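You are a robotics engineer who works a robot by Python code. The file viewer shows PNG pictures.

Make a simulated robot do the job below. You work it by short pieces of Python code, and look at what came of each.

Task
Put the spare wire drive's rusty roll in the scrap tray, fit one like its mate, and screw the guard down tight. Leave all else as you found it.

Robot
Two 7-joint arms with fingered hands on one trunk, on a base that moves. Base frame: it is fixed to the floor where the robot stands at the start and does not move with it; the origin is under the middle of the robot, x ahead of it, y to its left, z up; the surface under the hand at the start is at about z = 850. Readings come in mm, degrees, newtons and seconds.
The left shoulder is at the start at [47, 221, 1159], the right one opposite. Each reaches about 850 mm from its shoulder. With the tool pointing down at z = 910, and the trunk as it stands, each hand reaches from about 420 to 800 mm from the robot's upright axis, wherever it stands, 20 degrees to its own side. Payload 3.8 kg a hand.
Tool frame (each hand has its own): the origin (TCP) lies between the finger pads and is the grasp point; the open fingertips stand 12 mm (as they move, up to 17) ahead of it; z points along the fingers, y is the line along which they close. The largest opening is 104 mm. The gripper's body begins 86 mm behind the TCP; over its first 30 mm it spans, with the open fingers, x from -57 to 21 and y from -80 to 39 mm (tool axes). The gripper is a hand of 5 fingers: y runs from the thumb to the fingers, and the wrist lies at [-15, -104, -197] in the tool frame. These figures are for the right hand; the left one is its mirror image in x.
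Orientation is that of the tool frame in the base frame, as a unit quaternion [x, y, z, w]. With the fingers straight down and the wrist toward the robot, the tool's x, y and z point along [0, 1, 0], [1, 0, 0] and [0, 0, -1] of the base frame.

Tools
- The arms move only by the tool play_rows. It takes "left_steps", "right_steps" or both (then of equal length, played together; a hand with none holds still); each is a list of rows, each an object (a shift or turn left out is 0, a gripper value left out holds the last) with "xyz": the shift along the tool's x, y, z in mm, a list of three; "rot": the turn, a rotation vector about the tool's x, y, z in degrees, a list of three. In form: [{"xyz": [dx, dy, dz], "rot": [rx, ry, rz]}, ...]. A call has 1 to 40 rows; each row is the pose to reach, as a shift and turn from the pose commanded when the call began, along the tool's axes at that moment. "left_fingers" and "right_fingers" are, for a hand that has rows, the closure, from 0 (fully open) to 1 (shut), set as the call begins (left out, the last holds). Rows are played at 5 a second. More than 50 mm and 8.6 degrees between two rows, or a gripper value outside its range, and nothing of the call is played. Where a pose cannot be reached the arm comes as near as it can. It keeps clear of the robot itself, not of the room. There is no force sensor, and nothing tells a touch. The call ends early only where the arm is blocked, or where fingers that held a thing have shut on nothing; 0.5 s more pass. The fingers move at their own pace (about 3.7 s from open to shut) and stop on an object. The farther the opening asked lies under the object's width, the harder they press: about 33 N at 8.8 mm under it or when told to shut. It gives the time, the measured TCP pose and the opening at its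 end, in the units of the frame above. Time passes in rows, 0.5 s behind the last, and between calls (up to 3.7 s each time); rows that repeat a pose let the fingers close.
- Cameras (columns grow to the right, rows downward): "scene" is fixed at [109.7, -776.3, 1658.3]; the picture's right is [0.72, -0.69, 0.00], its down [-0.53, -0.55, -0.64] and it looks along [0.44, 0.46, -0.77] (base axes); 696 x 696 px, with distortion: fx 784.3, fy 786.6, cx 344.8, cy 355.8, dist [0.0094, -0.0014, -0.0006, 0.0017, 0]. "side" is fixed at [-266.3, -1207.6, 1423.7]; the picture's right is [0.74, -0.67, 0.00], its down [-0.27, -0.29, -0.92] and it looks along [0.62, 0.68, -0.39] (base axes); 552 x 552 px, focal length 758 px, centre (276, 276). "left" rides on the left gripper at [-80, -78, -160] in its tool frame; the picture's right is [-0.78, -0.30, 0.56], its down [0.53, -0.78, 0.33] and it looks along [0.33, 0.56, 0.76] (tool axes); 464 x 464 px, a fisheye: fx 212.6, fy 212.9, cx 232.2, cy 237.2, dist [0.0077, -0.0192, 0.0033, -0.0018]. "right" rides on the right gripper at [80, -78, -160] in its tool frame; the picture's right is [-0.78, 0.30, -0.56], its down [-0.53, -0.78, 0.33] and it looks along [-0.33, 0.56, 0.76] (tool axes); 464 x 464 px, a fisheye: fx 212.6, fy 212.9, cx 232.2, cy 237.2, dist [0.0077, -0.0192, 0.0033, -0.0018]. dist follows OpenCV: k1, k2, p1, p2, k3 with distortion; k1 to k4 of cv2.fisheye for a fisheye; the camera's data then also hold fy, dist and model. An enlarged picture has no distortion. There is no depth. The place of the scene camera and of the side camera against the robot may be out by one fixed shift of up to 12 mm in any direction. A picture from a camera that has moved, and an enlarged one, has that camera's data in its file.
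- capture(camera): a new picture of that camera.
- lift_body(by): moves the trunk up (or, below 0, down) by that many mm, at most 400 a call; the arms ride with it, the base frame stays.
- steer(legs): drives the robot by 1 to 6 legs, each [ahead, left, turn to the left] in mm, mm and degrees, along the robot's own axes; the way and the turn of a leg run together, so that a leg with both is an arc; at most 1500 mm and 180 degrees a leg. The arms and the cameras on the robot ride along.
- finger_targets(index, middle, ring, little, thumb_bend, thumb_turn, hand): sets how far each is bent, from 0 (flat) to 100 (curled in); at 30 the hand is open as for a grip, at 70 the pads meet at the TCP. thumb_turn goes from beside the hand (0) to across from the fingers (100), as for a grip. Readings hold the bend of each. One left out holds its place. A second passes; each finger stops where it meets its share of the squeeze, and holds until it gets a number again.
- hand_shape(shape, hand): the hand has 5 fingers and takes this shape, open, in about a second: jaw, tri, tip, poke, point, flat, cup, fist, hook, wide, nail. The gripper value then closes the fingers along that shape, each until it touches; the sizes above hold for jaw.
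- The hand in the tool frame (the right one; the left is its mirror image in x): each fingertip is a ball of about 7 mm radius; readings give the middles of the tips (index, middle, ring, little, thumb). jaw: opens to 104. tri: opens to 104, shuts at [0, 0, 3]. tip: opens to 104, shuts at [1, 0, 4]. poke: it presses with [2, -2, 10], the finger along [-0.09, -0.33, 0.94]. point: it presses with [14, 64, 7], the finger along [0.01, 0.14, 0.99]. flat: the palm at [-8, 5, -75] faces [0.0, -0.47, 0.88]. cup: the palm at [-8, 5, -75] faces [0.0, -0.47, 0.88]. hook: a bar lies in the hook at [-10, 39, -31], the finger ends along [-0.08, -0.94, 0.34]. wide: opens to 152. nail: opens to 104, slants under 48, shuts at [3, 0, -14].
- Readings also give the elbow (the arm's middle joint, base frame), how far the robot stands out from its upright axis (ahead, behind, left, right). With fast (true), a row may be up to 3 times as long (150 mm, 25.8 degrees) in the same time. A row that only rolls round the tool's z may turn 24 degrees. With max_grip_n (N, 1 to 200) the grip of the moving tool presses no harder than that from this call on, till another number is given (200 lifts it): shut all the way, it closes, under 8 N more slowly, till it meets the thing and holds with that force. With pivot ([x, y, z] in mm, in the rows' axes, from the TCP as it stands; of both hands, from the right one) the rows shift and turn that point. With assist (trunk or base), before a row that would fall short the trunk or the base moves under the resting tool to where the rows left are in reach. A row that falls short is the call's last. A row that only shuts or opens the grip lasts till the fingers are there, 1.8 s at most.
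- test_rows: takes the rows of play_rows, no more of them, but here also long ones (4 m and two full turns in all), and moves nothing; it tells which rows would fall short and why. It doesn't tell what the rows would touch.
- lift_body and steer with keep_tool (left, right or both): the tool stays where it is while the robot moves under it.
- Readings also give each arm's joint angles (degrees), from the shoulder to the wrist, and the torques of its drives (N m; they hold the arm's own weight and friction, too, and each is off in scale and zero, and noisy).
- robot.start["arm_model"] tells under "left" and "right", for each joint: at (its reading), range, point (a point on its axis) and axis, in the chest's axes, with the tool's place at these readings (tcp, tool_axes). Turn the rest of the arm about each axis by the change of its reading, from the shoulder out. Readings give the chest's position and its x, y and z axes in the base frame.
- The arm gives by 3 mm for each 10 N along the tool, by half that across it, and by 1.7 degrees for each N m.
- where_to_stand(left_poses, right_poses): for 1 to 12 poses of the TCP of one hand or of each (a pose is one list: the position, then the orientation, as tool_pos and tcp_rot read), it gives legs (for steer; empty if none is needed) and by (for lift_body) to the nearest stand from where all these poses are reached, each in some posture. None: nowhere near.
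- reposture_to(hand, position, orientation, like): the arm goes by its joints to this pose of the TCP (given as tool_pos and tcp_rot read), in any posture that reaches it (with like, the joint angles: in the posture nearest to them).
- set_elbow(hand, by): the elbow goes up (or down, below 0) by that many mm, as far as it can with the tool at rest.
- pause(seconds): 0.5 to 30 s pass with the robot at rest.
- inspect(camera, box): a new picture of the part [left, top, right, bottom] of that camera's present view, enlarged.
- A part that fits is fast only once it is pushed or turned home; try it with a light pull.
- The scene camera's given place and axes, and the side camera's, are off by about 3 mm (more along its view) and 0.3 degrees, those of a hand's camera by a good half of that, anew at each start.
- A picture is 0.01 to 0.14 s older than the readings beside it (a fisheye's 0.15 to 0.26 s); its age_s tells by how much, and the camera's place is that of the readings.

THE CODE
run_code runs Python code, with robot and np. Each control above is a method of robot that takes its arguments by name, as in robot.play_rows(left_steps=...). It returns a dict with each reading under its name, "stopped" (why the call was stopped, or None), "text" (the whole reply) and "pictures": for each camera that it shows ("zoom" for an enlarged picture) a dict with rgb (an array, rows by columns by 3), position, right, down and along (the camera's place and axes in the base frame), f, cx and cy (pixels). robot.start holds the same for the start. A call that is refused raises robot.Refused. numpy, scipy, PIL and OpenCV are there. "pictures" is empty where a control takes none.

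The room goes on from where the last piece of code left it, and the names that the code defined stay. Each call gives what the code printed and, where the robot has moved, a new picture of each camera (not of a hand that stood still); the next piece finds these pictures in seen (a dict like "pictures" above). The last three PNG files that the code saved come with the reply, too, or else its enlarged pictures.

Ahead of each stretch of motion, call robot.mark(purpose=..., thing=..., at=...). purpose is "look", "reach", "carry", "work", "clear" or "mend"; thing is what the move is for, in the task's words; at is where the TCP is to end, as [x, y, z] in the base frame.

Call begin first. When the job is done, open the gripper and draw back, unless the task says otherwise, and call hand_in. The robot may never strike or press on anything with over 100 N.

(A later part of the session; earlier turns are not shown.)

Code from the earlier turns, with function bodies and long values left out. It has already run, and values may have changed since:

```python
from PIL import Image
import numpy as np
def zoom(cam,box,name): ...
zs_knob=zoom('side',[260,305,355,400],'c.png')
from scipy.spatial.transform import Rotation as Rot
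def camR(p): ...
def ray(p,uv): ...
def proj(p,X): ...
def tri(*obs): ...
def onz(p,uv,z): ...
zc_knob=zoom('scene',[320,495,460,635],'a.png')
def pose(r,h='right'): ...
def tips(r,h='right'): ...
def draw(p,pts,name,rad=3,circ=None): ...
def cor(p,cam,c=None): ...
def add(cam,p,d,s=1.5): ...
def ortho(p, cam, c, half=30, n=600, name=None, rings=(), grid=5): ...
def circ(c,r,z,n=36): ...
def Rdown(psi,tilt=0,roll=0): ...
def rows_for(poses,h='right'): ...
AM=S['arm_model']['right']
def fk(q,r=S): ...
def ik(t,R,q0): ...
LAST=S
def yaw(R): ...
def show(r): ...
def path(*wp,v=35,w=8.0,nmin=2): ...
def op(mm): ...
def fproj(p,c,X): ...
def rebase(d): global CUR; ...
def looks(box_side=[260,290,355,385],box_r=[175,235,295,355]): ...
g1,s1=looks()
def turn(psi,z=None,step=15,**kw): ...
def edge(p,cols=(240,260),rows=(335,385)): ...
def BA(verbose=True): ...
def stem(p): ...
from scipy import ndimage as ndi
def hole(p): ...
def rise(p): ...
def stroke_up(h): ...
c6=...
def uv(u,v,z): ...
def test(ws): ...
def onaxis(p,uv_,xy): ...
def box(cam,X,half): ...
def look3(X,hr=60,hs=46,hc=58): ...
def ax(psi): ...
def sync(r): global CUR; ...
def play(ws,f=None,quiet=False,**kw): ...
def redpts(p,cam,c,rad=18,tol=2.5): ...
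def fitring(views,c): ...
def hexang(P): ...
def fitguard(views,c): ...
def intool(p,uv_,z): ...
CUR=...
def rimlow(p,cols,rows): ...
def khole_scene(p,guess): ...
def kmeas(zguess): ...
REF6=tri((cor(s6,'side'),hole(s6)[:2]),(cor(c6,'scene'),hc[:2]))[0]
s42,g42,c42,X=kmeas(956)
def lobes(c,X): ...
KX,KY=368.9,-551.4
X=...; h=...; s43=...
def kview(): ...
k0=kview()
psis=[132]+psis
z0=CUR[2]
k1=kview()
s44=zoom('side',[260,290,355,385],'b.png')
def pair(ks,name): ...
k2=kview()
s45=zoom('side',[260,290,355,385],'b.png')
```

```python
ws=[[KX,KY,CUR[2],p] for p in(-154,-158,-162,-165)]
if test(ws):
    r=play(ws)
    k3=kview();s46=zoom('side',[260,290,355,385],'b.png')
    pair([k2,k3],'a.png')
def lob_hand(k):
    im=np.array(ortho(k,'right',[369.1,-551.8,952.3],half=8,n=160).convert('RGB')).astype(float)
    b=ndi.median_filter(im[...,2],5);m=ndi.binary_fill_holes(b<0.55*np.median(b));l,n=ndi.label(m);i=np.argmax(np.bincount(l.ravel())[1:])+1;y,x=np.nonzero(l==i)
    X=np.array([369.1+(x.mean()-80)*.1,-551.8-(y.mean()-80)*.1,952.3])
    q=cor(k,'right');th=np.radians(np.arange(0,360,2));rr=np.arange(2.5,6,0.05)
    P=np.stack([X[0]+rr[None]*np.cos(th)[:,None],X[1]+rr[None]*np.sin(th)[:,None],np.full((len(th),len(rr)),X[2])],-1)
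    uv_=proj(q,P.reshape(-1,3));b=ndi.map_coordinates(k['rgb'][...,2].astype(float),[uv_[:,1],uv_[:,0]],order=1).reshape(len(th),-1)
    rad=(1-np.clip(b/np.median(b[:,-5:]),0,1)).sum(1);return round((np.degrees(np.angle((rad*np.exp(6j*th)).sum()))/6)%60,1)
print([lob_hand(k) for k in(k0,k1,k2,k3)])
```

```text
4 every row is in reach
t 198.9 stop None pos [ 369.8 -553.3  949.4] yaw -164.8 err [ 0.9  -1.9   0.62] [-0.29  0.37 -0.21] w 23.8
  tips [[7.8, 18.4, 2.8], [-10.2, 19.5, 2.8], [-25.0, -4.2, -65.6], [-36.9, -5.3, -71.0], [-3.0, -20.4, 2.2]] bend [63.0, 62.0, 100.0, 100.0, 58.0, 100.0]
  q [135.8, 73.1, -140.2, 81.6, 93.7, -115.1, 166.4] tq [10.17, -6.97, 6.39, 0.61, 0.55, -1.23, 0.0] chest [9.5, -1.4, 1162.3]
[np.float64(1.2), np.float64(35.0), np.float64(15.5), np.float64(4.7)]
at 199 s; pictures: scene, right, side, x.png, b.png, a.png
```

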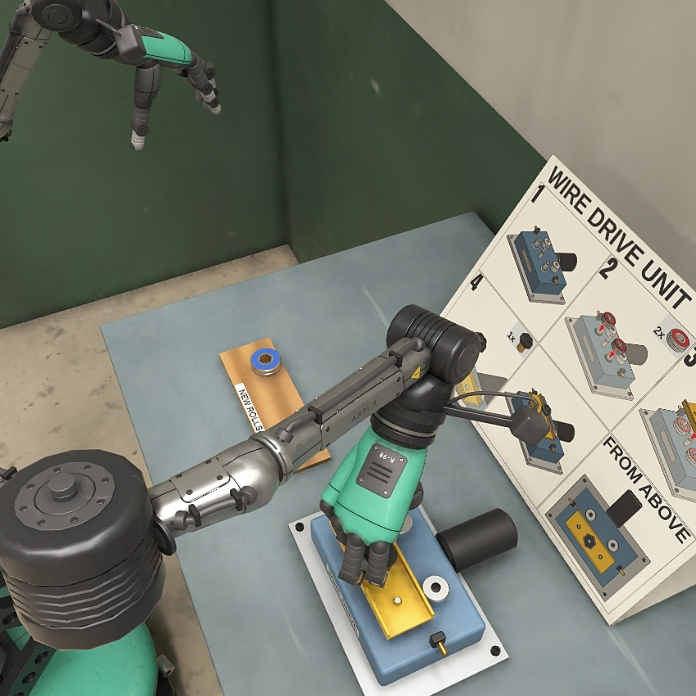

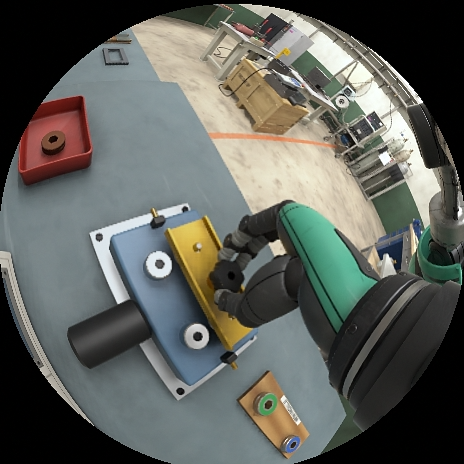

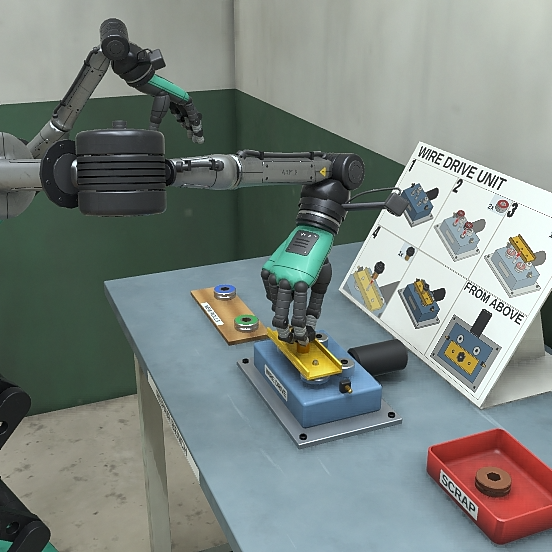

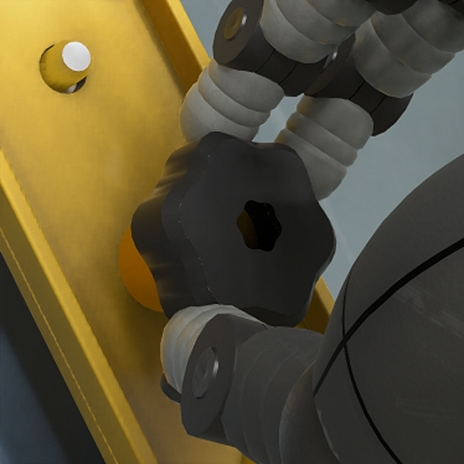

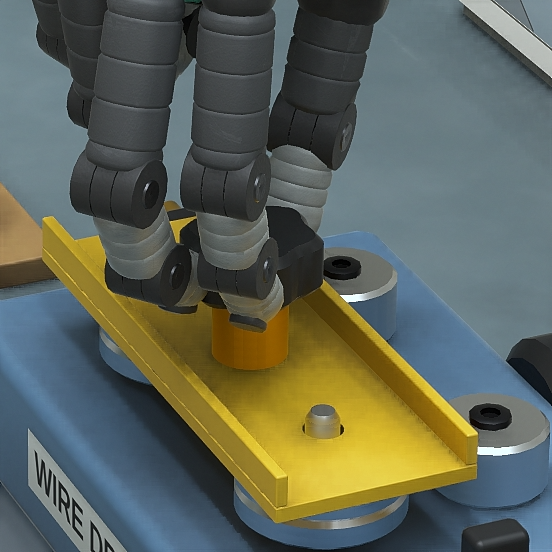

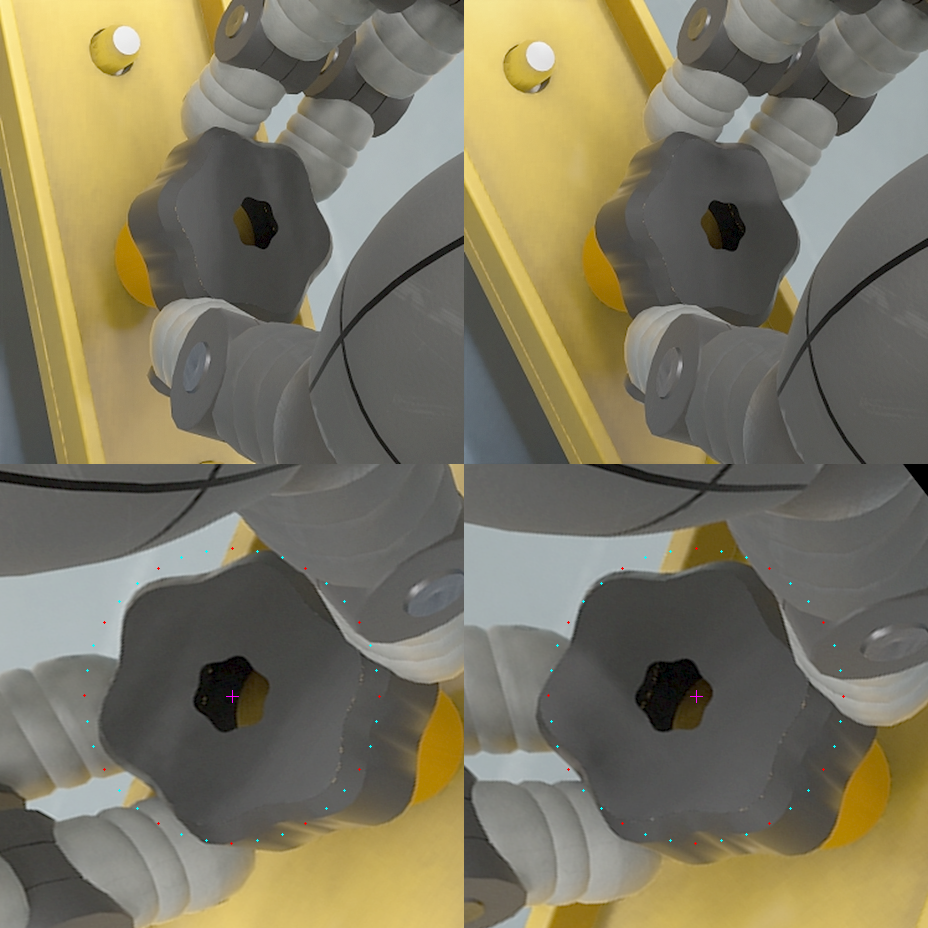

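```python
r=play([CUR],f=op(46),quiet=True)
r=turn(-80,948.6,step=18)
k4=kview();print('free',lob_hand(k4))
r=play([CUR],f=op(10))
k5=kview();a0=lob_hand(k5);print('gripped',a0)
r=play([[KX,KY,CUR[2],p] for p in(-84,-89,-94,-99,-103)])
k6=kview();print('turned',lob_hand(k6))
pair([k5,k6],'a.png');s47=zoom('side',[260,290,355,385],'b.png')
```

```text
t 202.3 stop None pos [ 368.6 -552.4  949.7] yaw -79.9 err [-0.3 -1.   1.1] [ 0.   0.  -0.1] w 45.9
  tips [[8.8, 30.4, 4.1], [-9.0, 30.6, 4.1], [-25.2, -7.1, -56.6], [-36.3, -9.2, -61.7], [0.2, -31.4, 3.3]] bend [52.0, 52.0, 95.0, 96.0, 52.0, 100.0]
  q [128.4, 104.8, -118.5, 118.5, 46.9, -97.2, 91.2] tq [4.8, -6.78, 7.29, 2.11, -1.01, 0.13, -0.08] chest [8.1, -0.2, 1164.8]
free 3.3
t 203.7 stop None pos [ 368.  -551.   948.8] yaw -79.8 err [-0.9  0.4  0.2] [ 0.12 -0.1  -0.21] w 19.5
  tips [[10.2, 17.7, 4.1], [-9.3, 17.7, 3.7], [-25.1, -7.2, -60.7], [-36.1, -8.7, -65.1], [-0.7, -19.8, 2.9]] bend [61.0, 62.0, 99.0, 99.0, 62.0, 100.0]
  q [128.3, 104.7, -118.6, 118.6, 46.9, -97.1, 91.3] tq [5.56, -6.27, 7.69, 2.33, -0.86, 0.15, -0.06] chest [8.0, -0.4, 1164.8]
gripped 4.1
t 205.1 stop None pos [ 368.3 -550.9  948.7] yaw -102.9 err [-0.6  0.5  0.1] [-0.11  0.01 -0.14] w 18.5
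  tips [[9.7, 17.0, 3.4], [-9.3, 17.7, 3.7], [-25.2, -5.3, -66.5], [-36.7, -5.2, -71.3], [-5.2, -19.7, 3.0]] bend [62.0, 62.0, 100.0, 100.0, 62.0, 100.0]
  q [126.8, 94.9, -120.1, 111.5, 54.1, -107.7, 114.6] tq [6.52, -6.15, 7.37, 1.57, -0.47, -0.48, 0.09] chest [8.2, -0.4, 1164.8]
turned 51.7
at 205 s; pictures: scene, right, side, x.png, a.png, b.png
```

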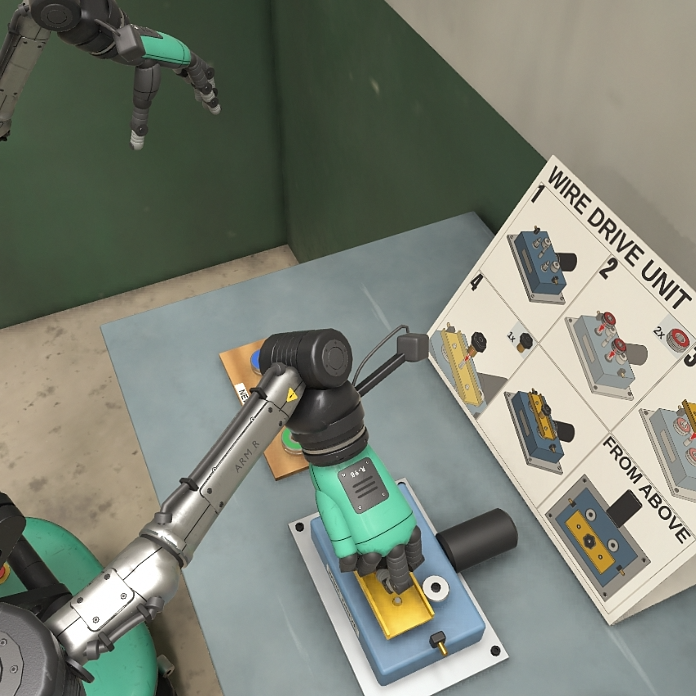

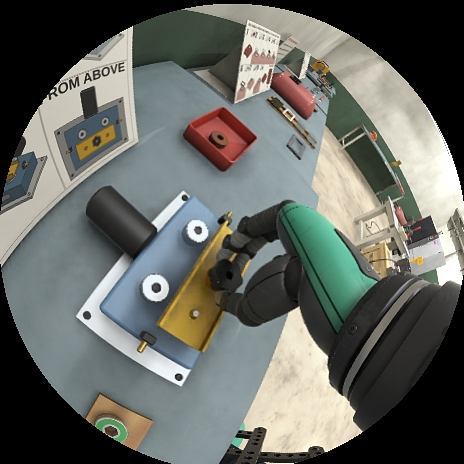

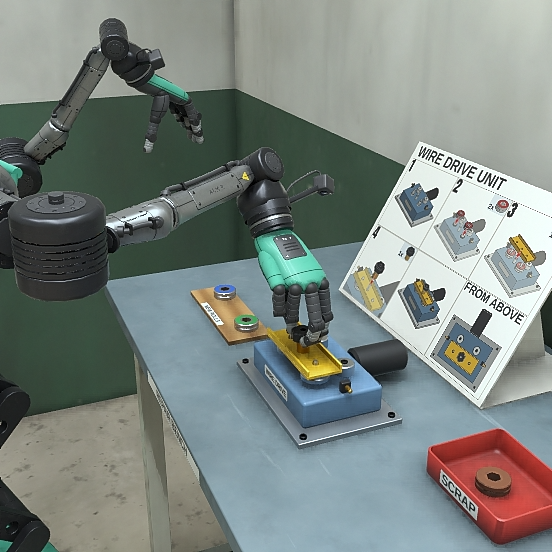

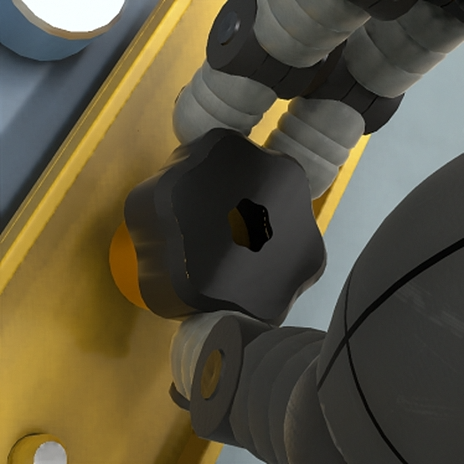

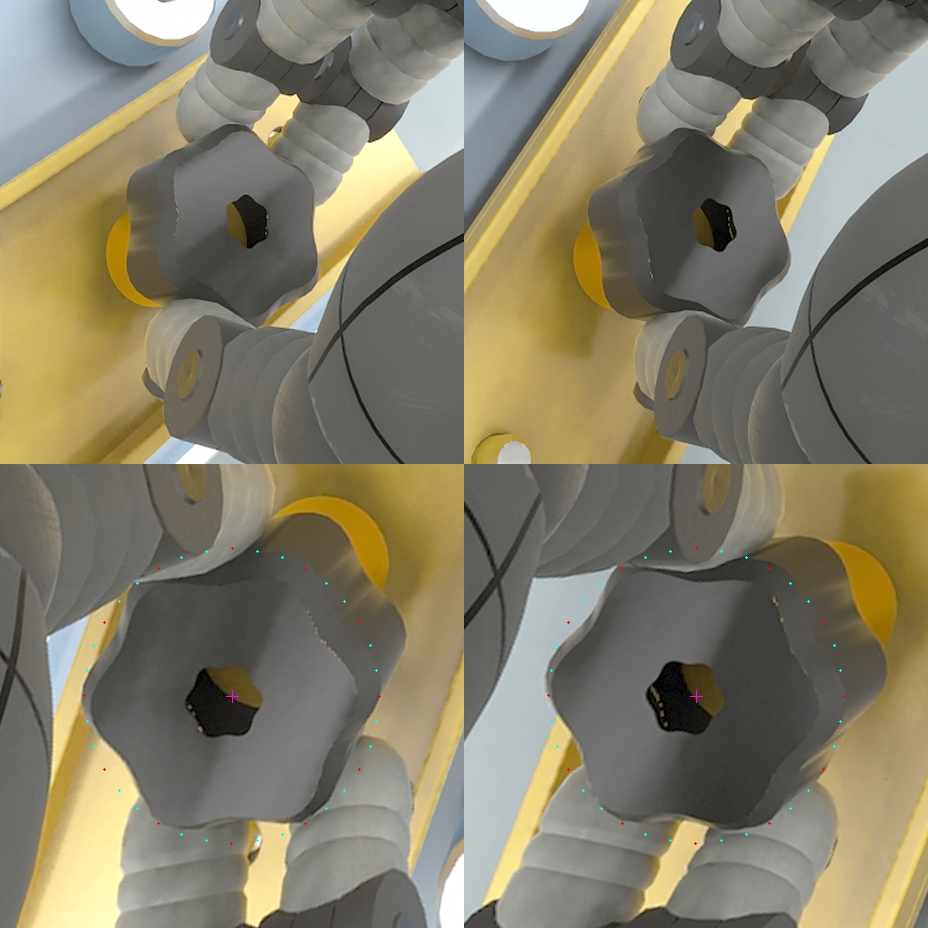

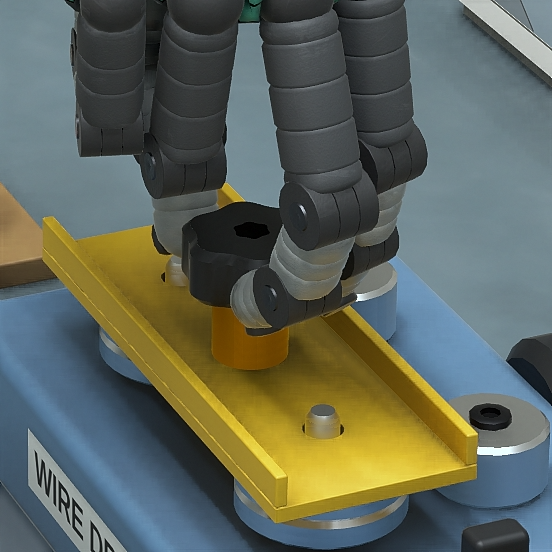

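```python
o={'rgb':np.roll(zs_knob['rgb'],87,0)};print('orig rise',rise(o)-0.16*0.265,'now',rise(s47))
r=play([[KX,KY,CUR[2],p] for p in(-106,-110,-114,-117)])
k7=kview();print('turned',lob_hand(k7))
pair([k6,k7],'a.png');s48=zoom('side',[260,290,355,385],'b.png')
```

```text
orig rise 0.0026781937864163094 now -0.16004475703325094
t 206.4 stop None pos [ 367.7 -551.3  950.5] yaw -116.0 err [-1.2  0.1  1.9] [-0.11  0.03 -0.98] w 17.8
  tips [[8.2, 17.5, 3.9], [-10.1, 16.3, 4.5], [-25.2, -5.3, -66.5], [-36.7, -5.2, -71.3], [-3.4, -20.7, 3.3]] bend [61.0, 64.0, 100.0, 100.0, 62.0, 100.0]
  q [125.3, 89.9, -120.0, 106.2, 60.4, -112.2, 127.0] tq [8.73, -5.37, 8.04, 0.88, -1.22, -0.26, 0.3] chest [7.9, -0.2, 1164.8]
turned 43.8
at 206 s; pictures: scene, right, side, x.png, a.png, b.png
```

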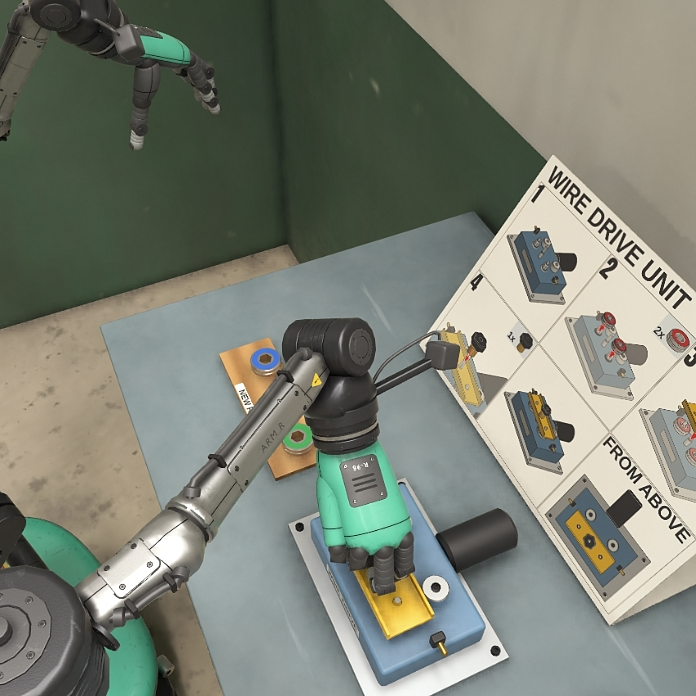

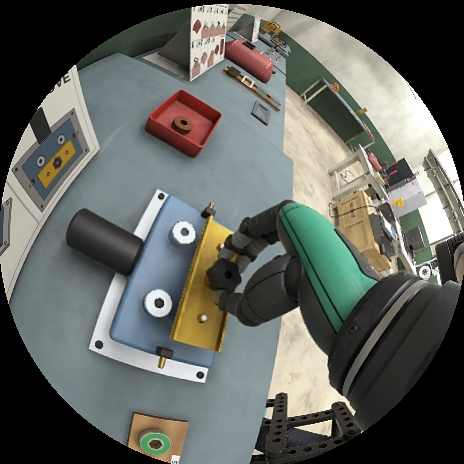

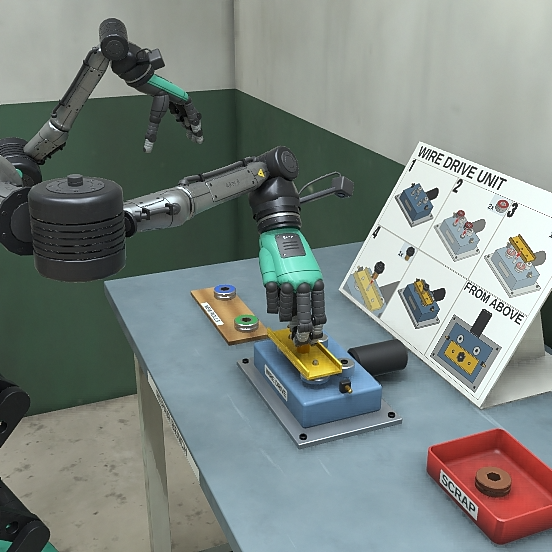

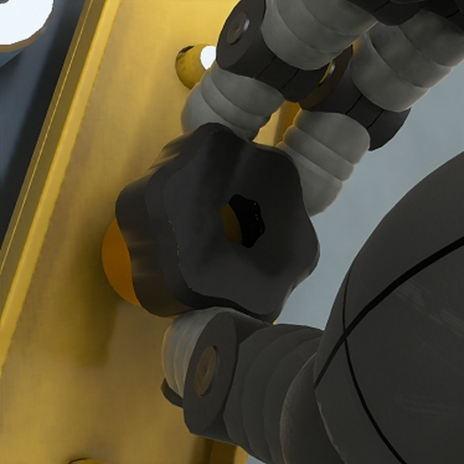

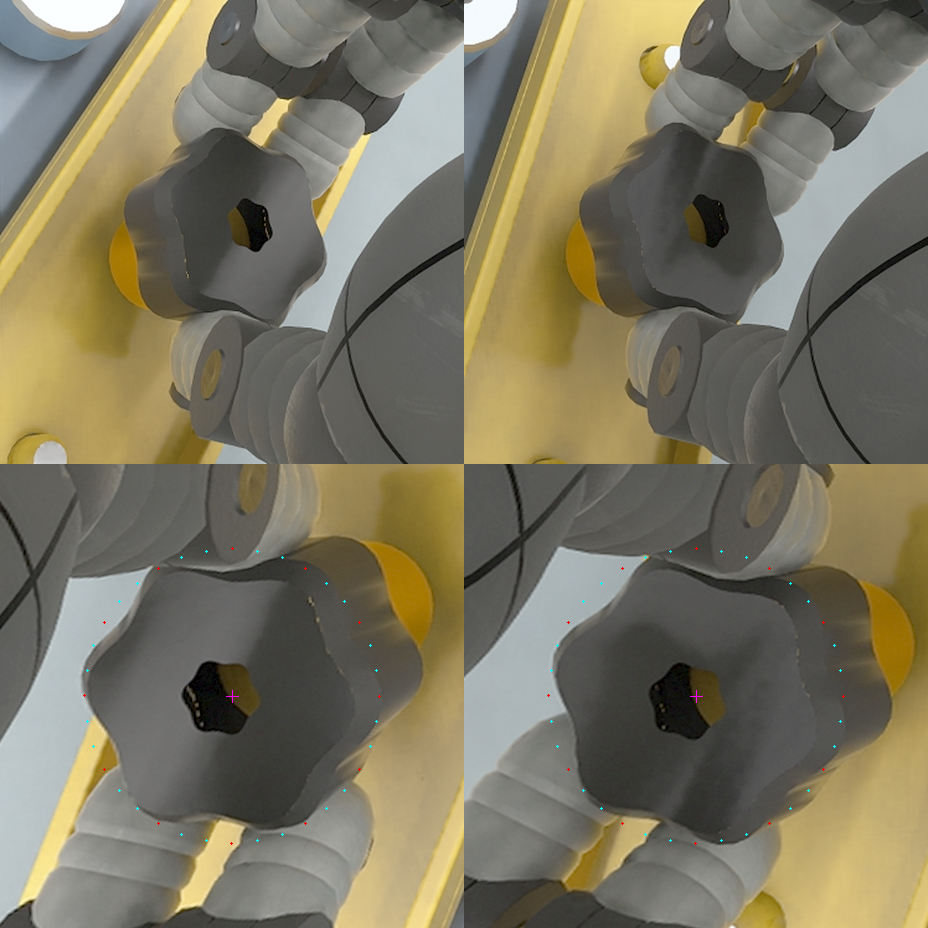

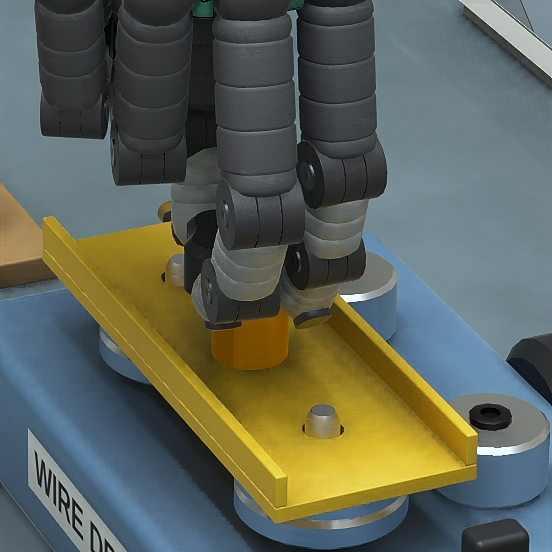

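```python
r=play([[KX,KY,CUR[2],p] for p in(-120,-124,-127)])
k8=kview();print('turned',lob_hand(k8))
pair([k7,k8],'a.png');s49=zoom('side',[260,290,355,385],'b.png')
```

```text
t 207.4 stop None pos [ 366.6 -549.8  949.7] yaw -126.3 err [-2.3  1.6  1.1] [ 0.11 -0.04 -0.75] w 17.6
  tips [[8.8, 18.1, 4.0], [-8.9, 17.2, 4.4], [-25.2, -5.3, -66.5], [-36.7, -5.2, -71.3], [-3.4, -20.7, 3.3]] bend [61.0, 63.0, 100.0, 100.0, 59.0, 100.0]
  q [123.8, 86.4, -119.6, 101.3, 66.2, -114.7, 135.9] tq [9.63, -6.55, 9.02, 0.24, -1.51, 0.37, 0.56] chest [6.9, -0.1, 1163.6]
turned 35.9
at 207 s; pictures: scene, right, side, x.png, a.png, b.png
```

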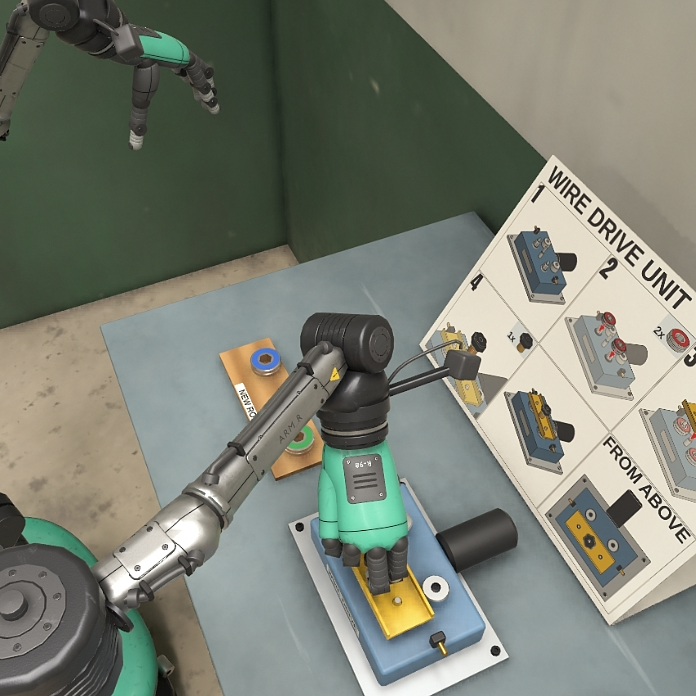

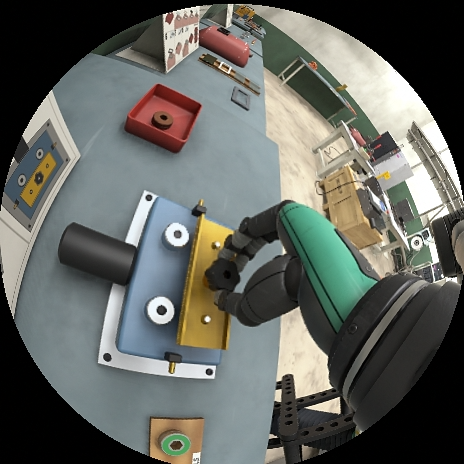

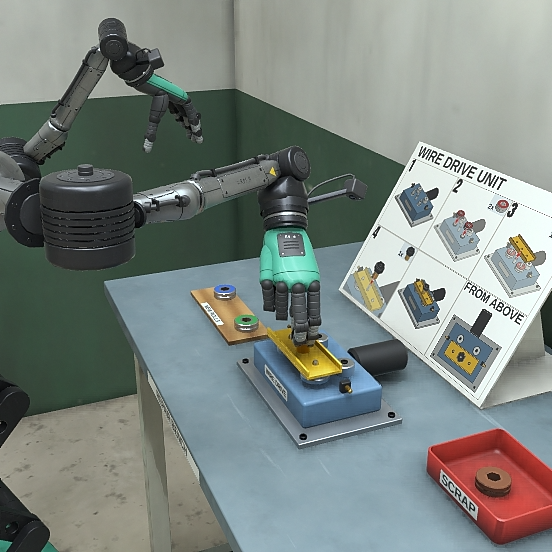

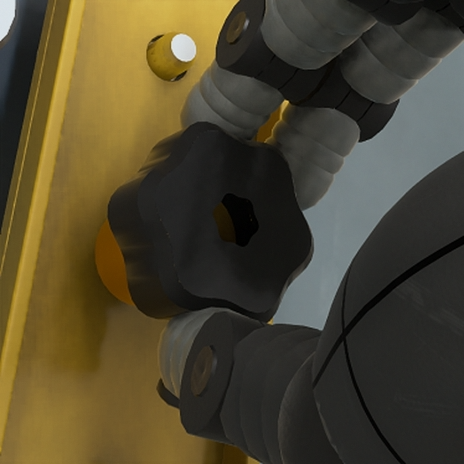

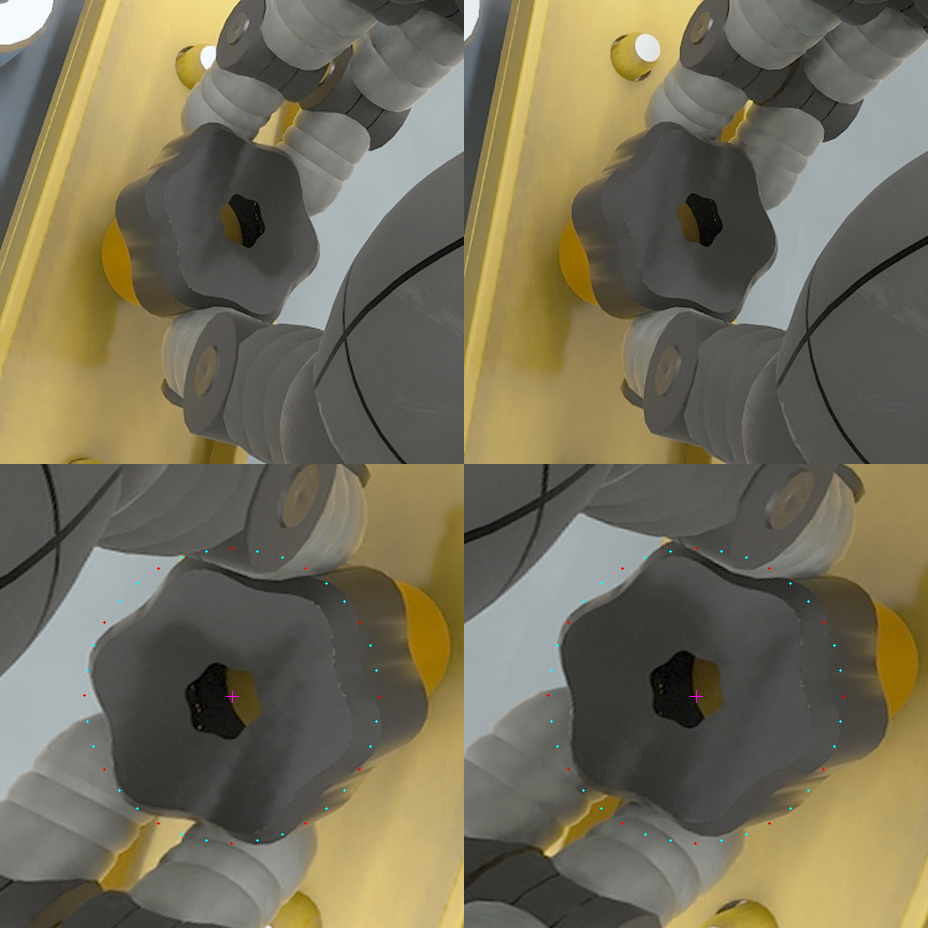

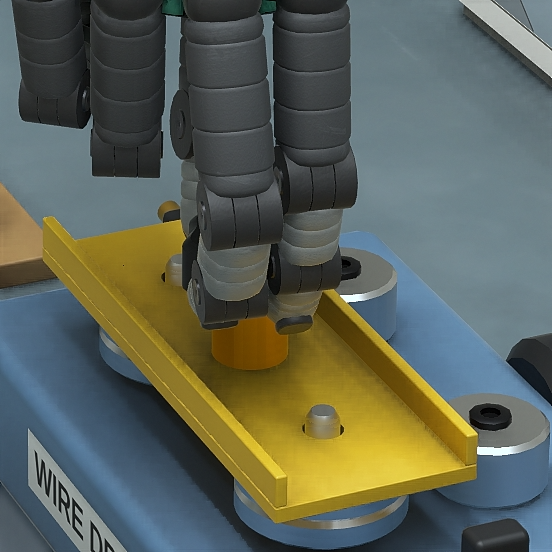

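```python
def jac(q,r):
    M=np.eye(4);C=np.array(r['chest axes']).T;c=np.array(r['chest position']);J=[]
    for i in range(7):
        a=np.array(AM['axis'][i]);a=a/np.linalg.norm(a);p=np.array(AM['point'][i])
        aw=C@(M[:3,:3]@a);pw=C@(M[:3,:3]@p+M[:3,3])+c
        J.append(np.r_[np.cross(aw,(np.array([369,-551.8,946])-pw)/1000),aw])
        Ri=Rot.from_rotvec(a*np.radians(q[i]-AM['at'][i])).as_matrix();Mi=np.eye(4);Mi[:3,:3]=Ri;Mi[:3,3]=p-Ri@p;M=M@Mi
    return np.array(J)
def wrench(r,base):
    J=jac(r['right_joint angles'],r);d=np.array(r['right_joint torques'])-base;sg=np.array([.7,.9,.6,.5,.2,.2,.04])
    pri=1/np.array([20,20,20,.12,.12,3.])
    A=np.r_[J/sg[:,None],np.diag(pri)];b=np.r_[d/sg,np.zeros(6)]
    return np.linalg.lstsq(A,b,rcond=None)[0],np.sqrt(np.diag(np.linalg.inv(A.T@A)))
print(wrench(LAST,np.array([7.8,-5.5,7.0,1.0,-0.55,-0.35,-0.06])))
```

```text
(array([ 5.42, -2.17,  2.63, -0.02, -0.01, -0.49]), array([0.96, 1.02, 1.27, 0.11, 0.12, 0.09]))
at 207 s; pictures: none, as the robot has not moved
```

```python
prev=35.9;ks=[k8]
for p in(-137,-147,-157):
    r=play([[KX,KY,CUR[2],p+6],[KX,KY,CUR[2],p+3],[KX,KY,CUR[2],p]])
    k=kview();ks.append(k);a=lob_hand(k);d=(prev-a+30)%60-30;prev=a
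    f=(-127-p)/34.;base=np.array([7.8,-5.5,7.0,1.0,-0.55,-0.35,-0.06])*(1-f)+f*np.array([10,-7.5,6.5,-0.1,-0.3,-0.6,-0.05])
    W=wrench(r,base)[0];print('lobes',a,'followed',d,'wrench',W)
    if d<3.5 or W[5]<-0.8: break
pair(ks[-2:],'a.png');s50=zoom('side',[260,290,355,385],'b.png')
```

```text
t 208.2 stop None pos [ 367.  -550.6  949.4] yaw -136.0 err [-1.9  0.8  0.8] [-0.41 -0.07 -0.99] w 17.7
  tips [[7.8, 17.2, 4.5], [-6.7, 16.2, 2.6], [-25.2, -5.3, -66.5], [-36.7, -5.2, -71.3], [-5.1, -20.2, 1.8]] bend [61.0, 63.0, 100.0, 100.0, 62.0, 100.0]
  q [131.0, 82.8, -128.6, 96.8, 72.8, -116.0, 144.6] tq [10.35, -8.21, 9.03, -0.73, -1.93, 0.39, 0.54] chest [6.5, 0.4, 1163.7]
lobes 33.1 followed 2.799999999999997 wrench [ 6.29 -4.37  3.18 -0.03  0.01 -0.35]
at 208 s; pictures: scene, right, side, x.png, a.png, b.png
```

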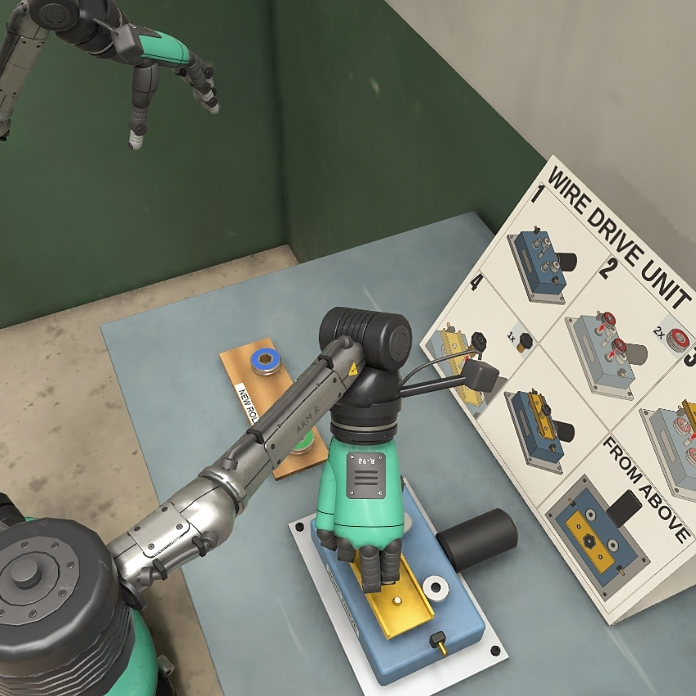

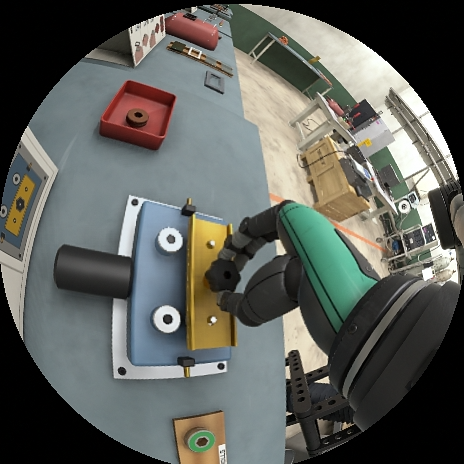

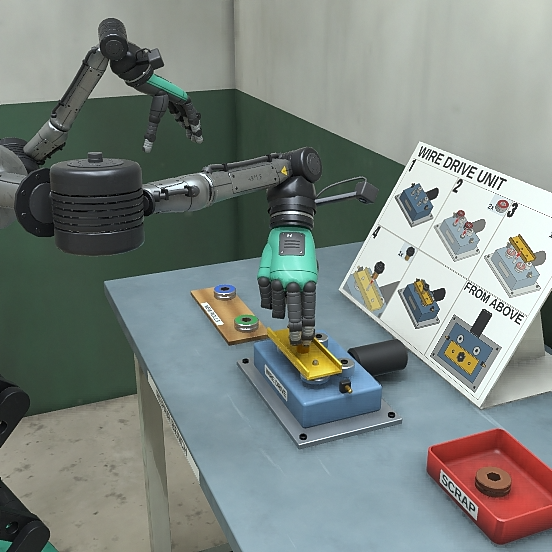

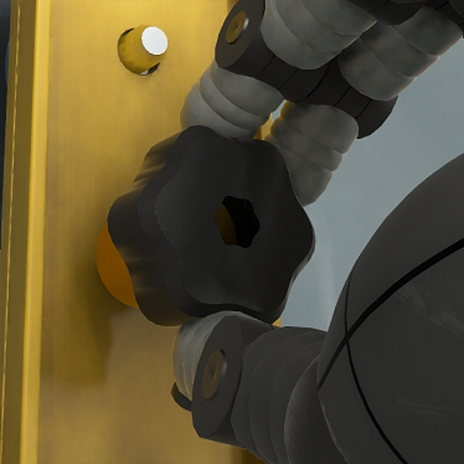

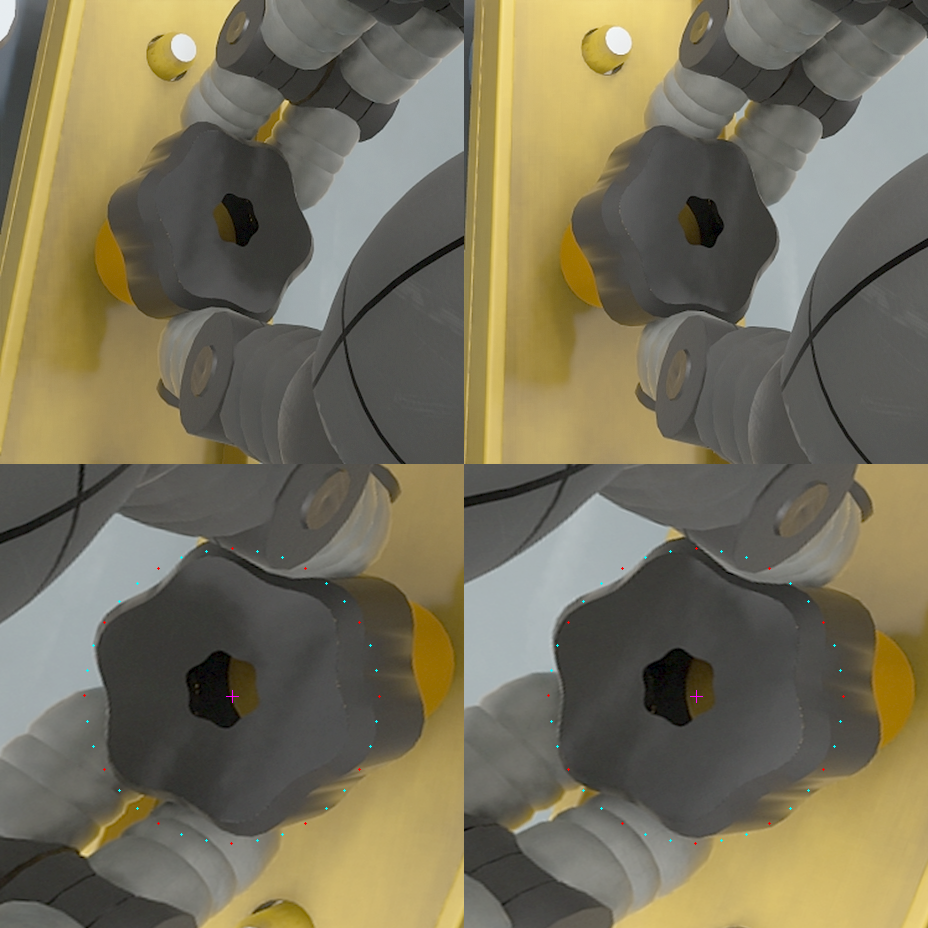

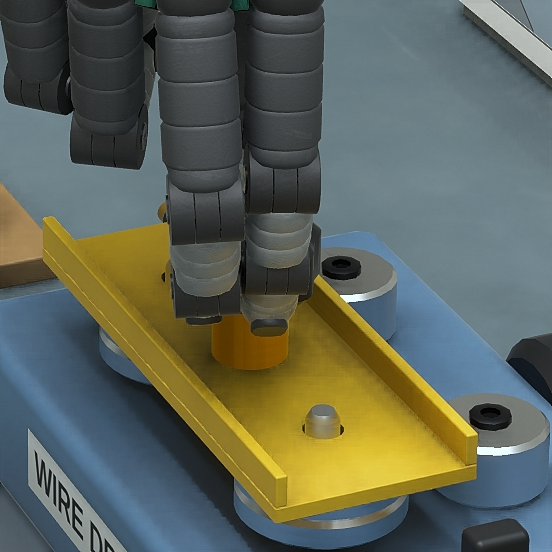

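```python
robot.mark(purpose='clear',thing='guard knob',at=[362,-470,1080])
r=play([CUR],f=op(56))
ws=path([KX,KY+1,985,-125],[362,-470,1080,-50],v=24)
if test(ws): r=play(ws,f=0)
sF=zoom('side',[260,290,355,385],'a.png');cF=zoom('scene',[320,495,436,611],'x.png')
cF2=zoom('scene',[280,460,530,696],'b.png');tF=zoom('side',[415,415,552,552],'c.png')
hc=khole_scene(cF,proj(cor(cF,'scene'),[369,-552,952])[0]);X,e=tri((cor(sF,'side'),hole(sF)[:2]),(cor(cF,'scene'),hc[:2]));print(X,rise(sF),lobes(cF,X))
```

```text
t 209.9 stop None pos [ 367.4 -552.7  949.8] yaw -137.0 err [-1.5 -1.3  1.2] [-0.21  0.09  0.03] w 55.5
  tips [[8.3, 35.9, 4.0], [-9.6, 35.5, 3.6], [-25.3, -7.7, -56.7], [-36.2, -7.7, -63.2], [-0.8, -36.1, 3.1]] bend [48.0, 48.0, 95.0, 97.0, 50.0, 100.0]
  q [130.8, 82.3, -128.4, 95.8, 73.4, -116.0, 145.1] tq [9.0, -6.29, 7.04, 1.06, -0.51, -0.48, -0.07] chest [8.1, -0.4, 1163.9]
12 right hand would fall short: row 2, 3, 4, 5, 6, 7, 8, 9, 10, 11, 12 (row 2: joint 3, 6 at its end (1 is at the shoulder); short by 13.0 mm and 4.0 degrees; another posture of the arm reaches the last pose; with assist the robot looks for a place from which the rows are in reach)
[ 366.85 -554.27  953.87] -0.040791510280005494 55.02216393706431
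at 210 s; pictures: scene, right, side, x.png, b.png, c.png
```

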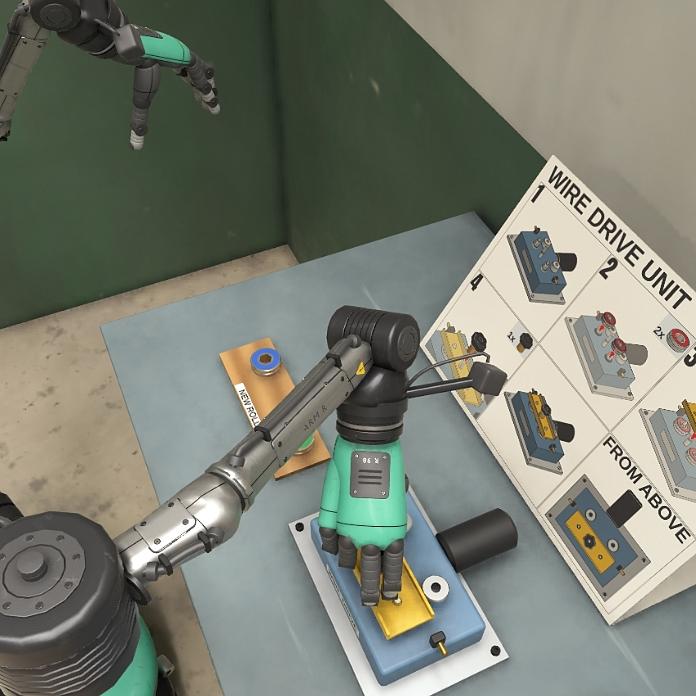

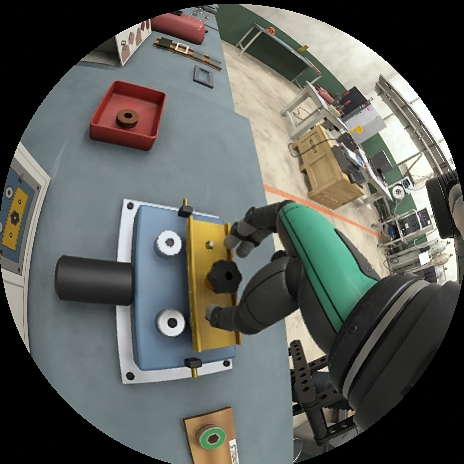

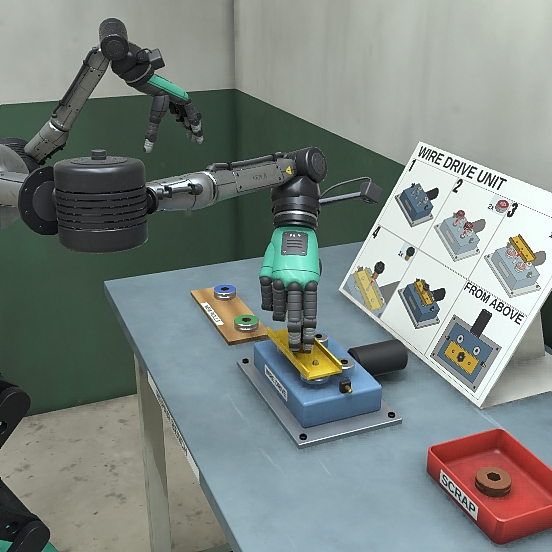

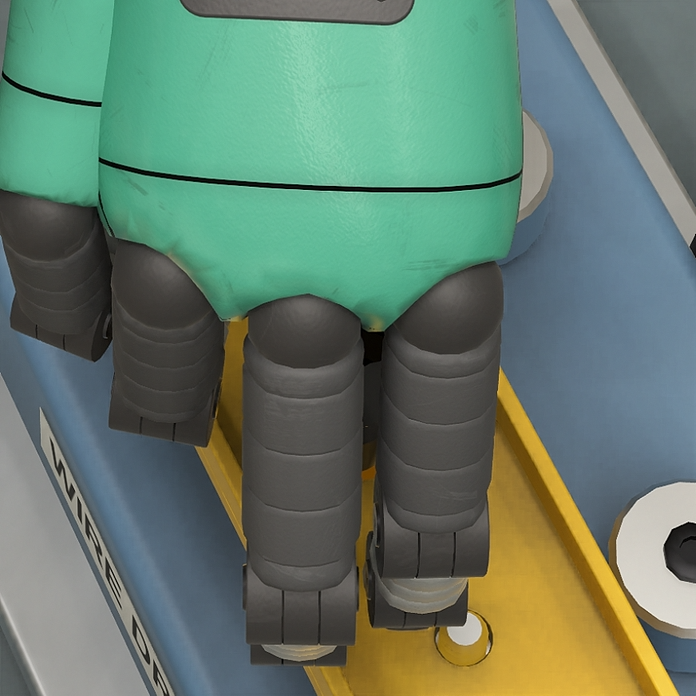

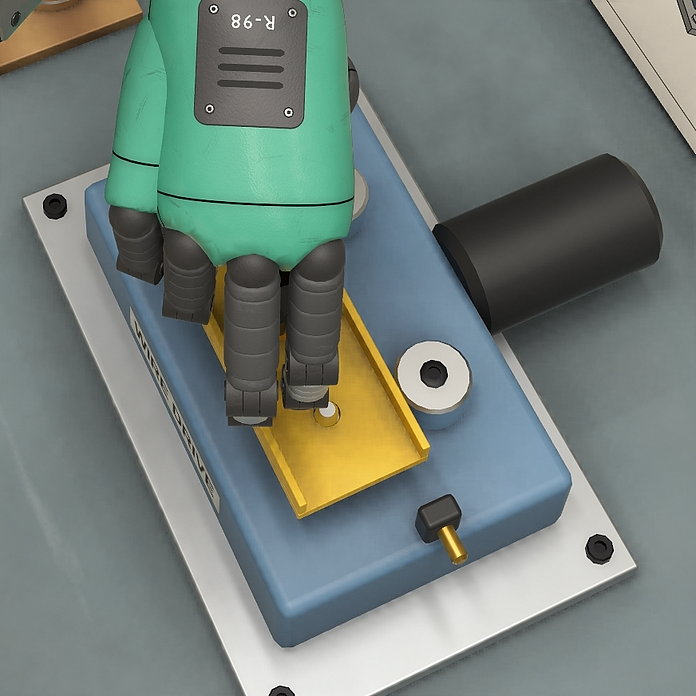

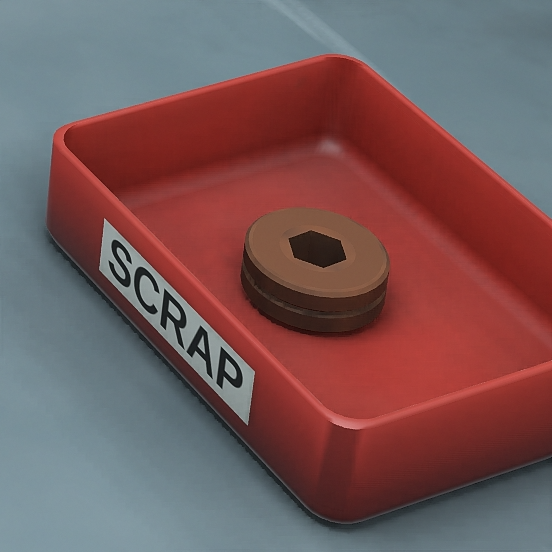

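```python
robot.mark(purpose='clear',thing='guard knob',at=[365,-490,1075])
ws=path([KX,KY,972,-90],[368,-540,1015,-50],[365,-490,1075,-10],v=24)
if test(ws):
    r=play(ws,f=0)
    cF=zoom('scene',[320,495,436,611],'x.png');sF=zoom('side',[260,290,355,385],'a.png')
    cF2=zoom('scene',[280,460,530,696],'b.png');bF=zoom('side',[185,265,277,357],'c.png')
    hc=khole_scene(cF,proj(cor(cF,'scene'),[369,-552,952])[0]);X,e=tri((cor(sF,'side'),hole(sF)[:2]),(cor(cF,'scene'),hc[:2]));print(X,rise(sF),lobes(cF,X))
```

```text
17 every row is in reach
t 213.9 stop None pos [ 363.9 -490.6 1075.3] yaw -10.1 err [-1.1 -0.6  0.3] [ 0.07 -0.09  0.07] w 99.2
  tips [[9.1, 58.4, 2.8], [-8.4, 59.1, 3.2], [-24.2, -6.8, -55.4], [-37.2, -8.6, -62.3], [1.3, -60.6, 2.2]] bend [30.0, 30.0, 95.0, 96.0, 33.0, 97.0]
  q [139.0, 113.7, -99.7, 120.9, 79.7, -87.6, 15.7] tq [3.22, -8.42, 6.53, 1.73, -0.3, 0.71, -0.01] chest [7.8, -0.4, 1164.4]
[ 369.09 -551.73  951.99] -0.057999302487791726 36.74876705058179
at 214 s; pictures: scene, right, side, a.png, b.png, c.png
```

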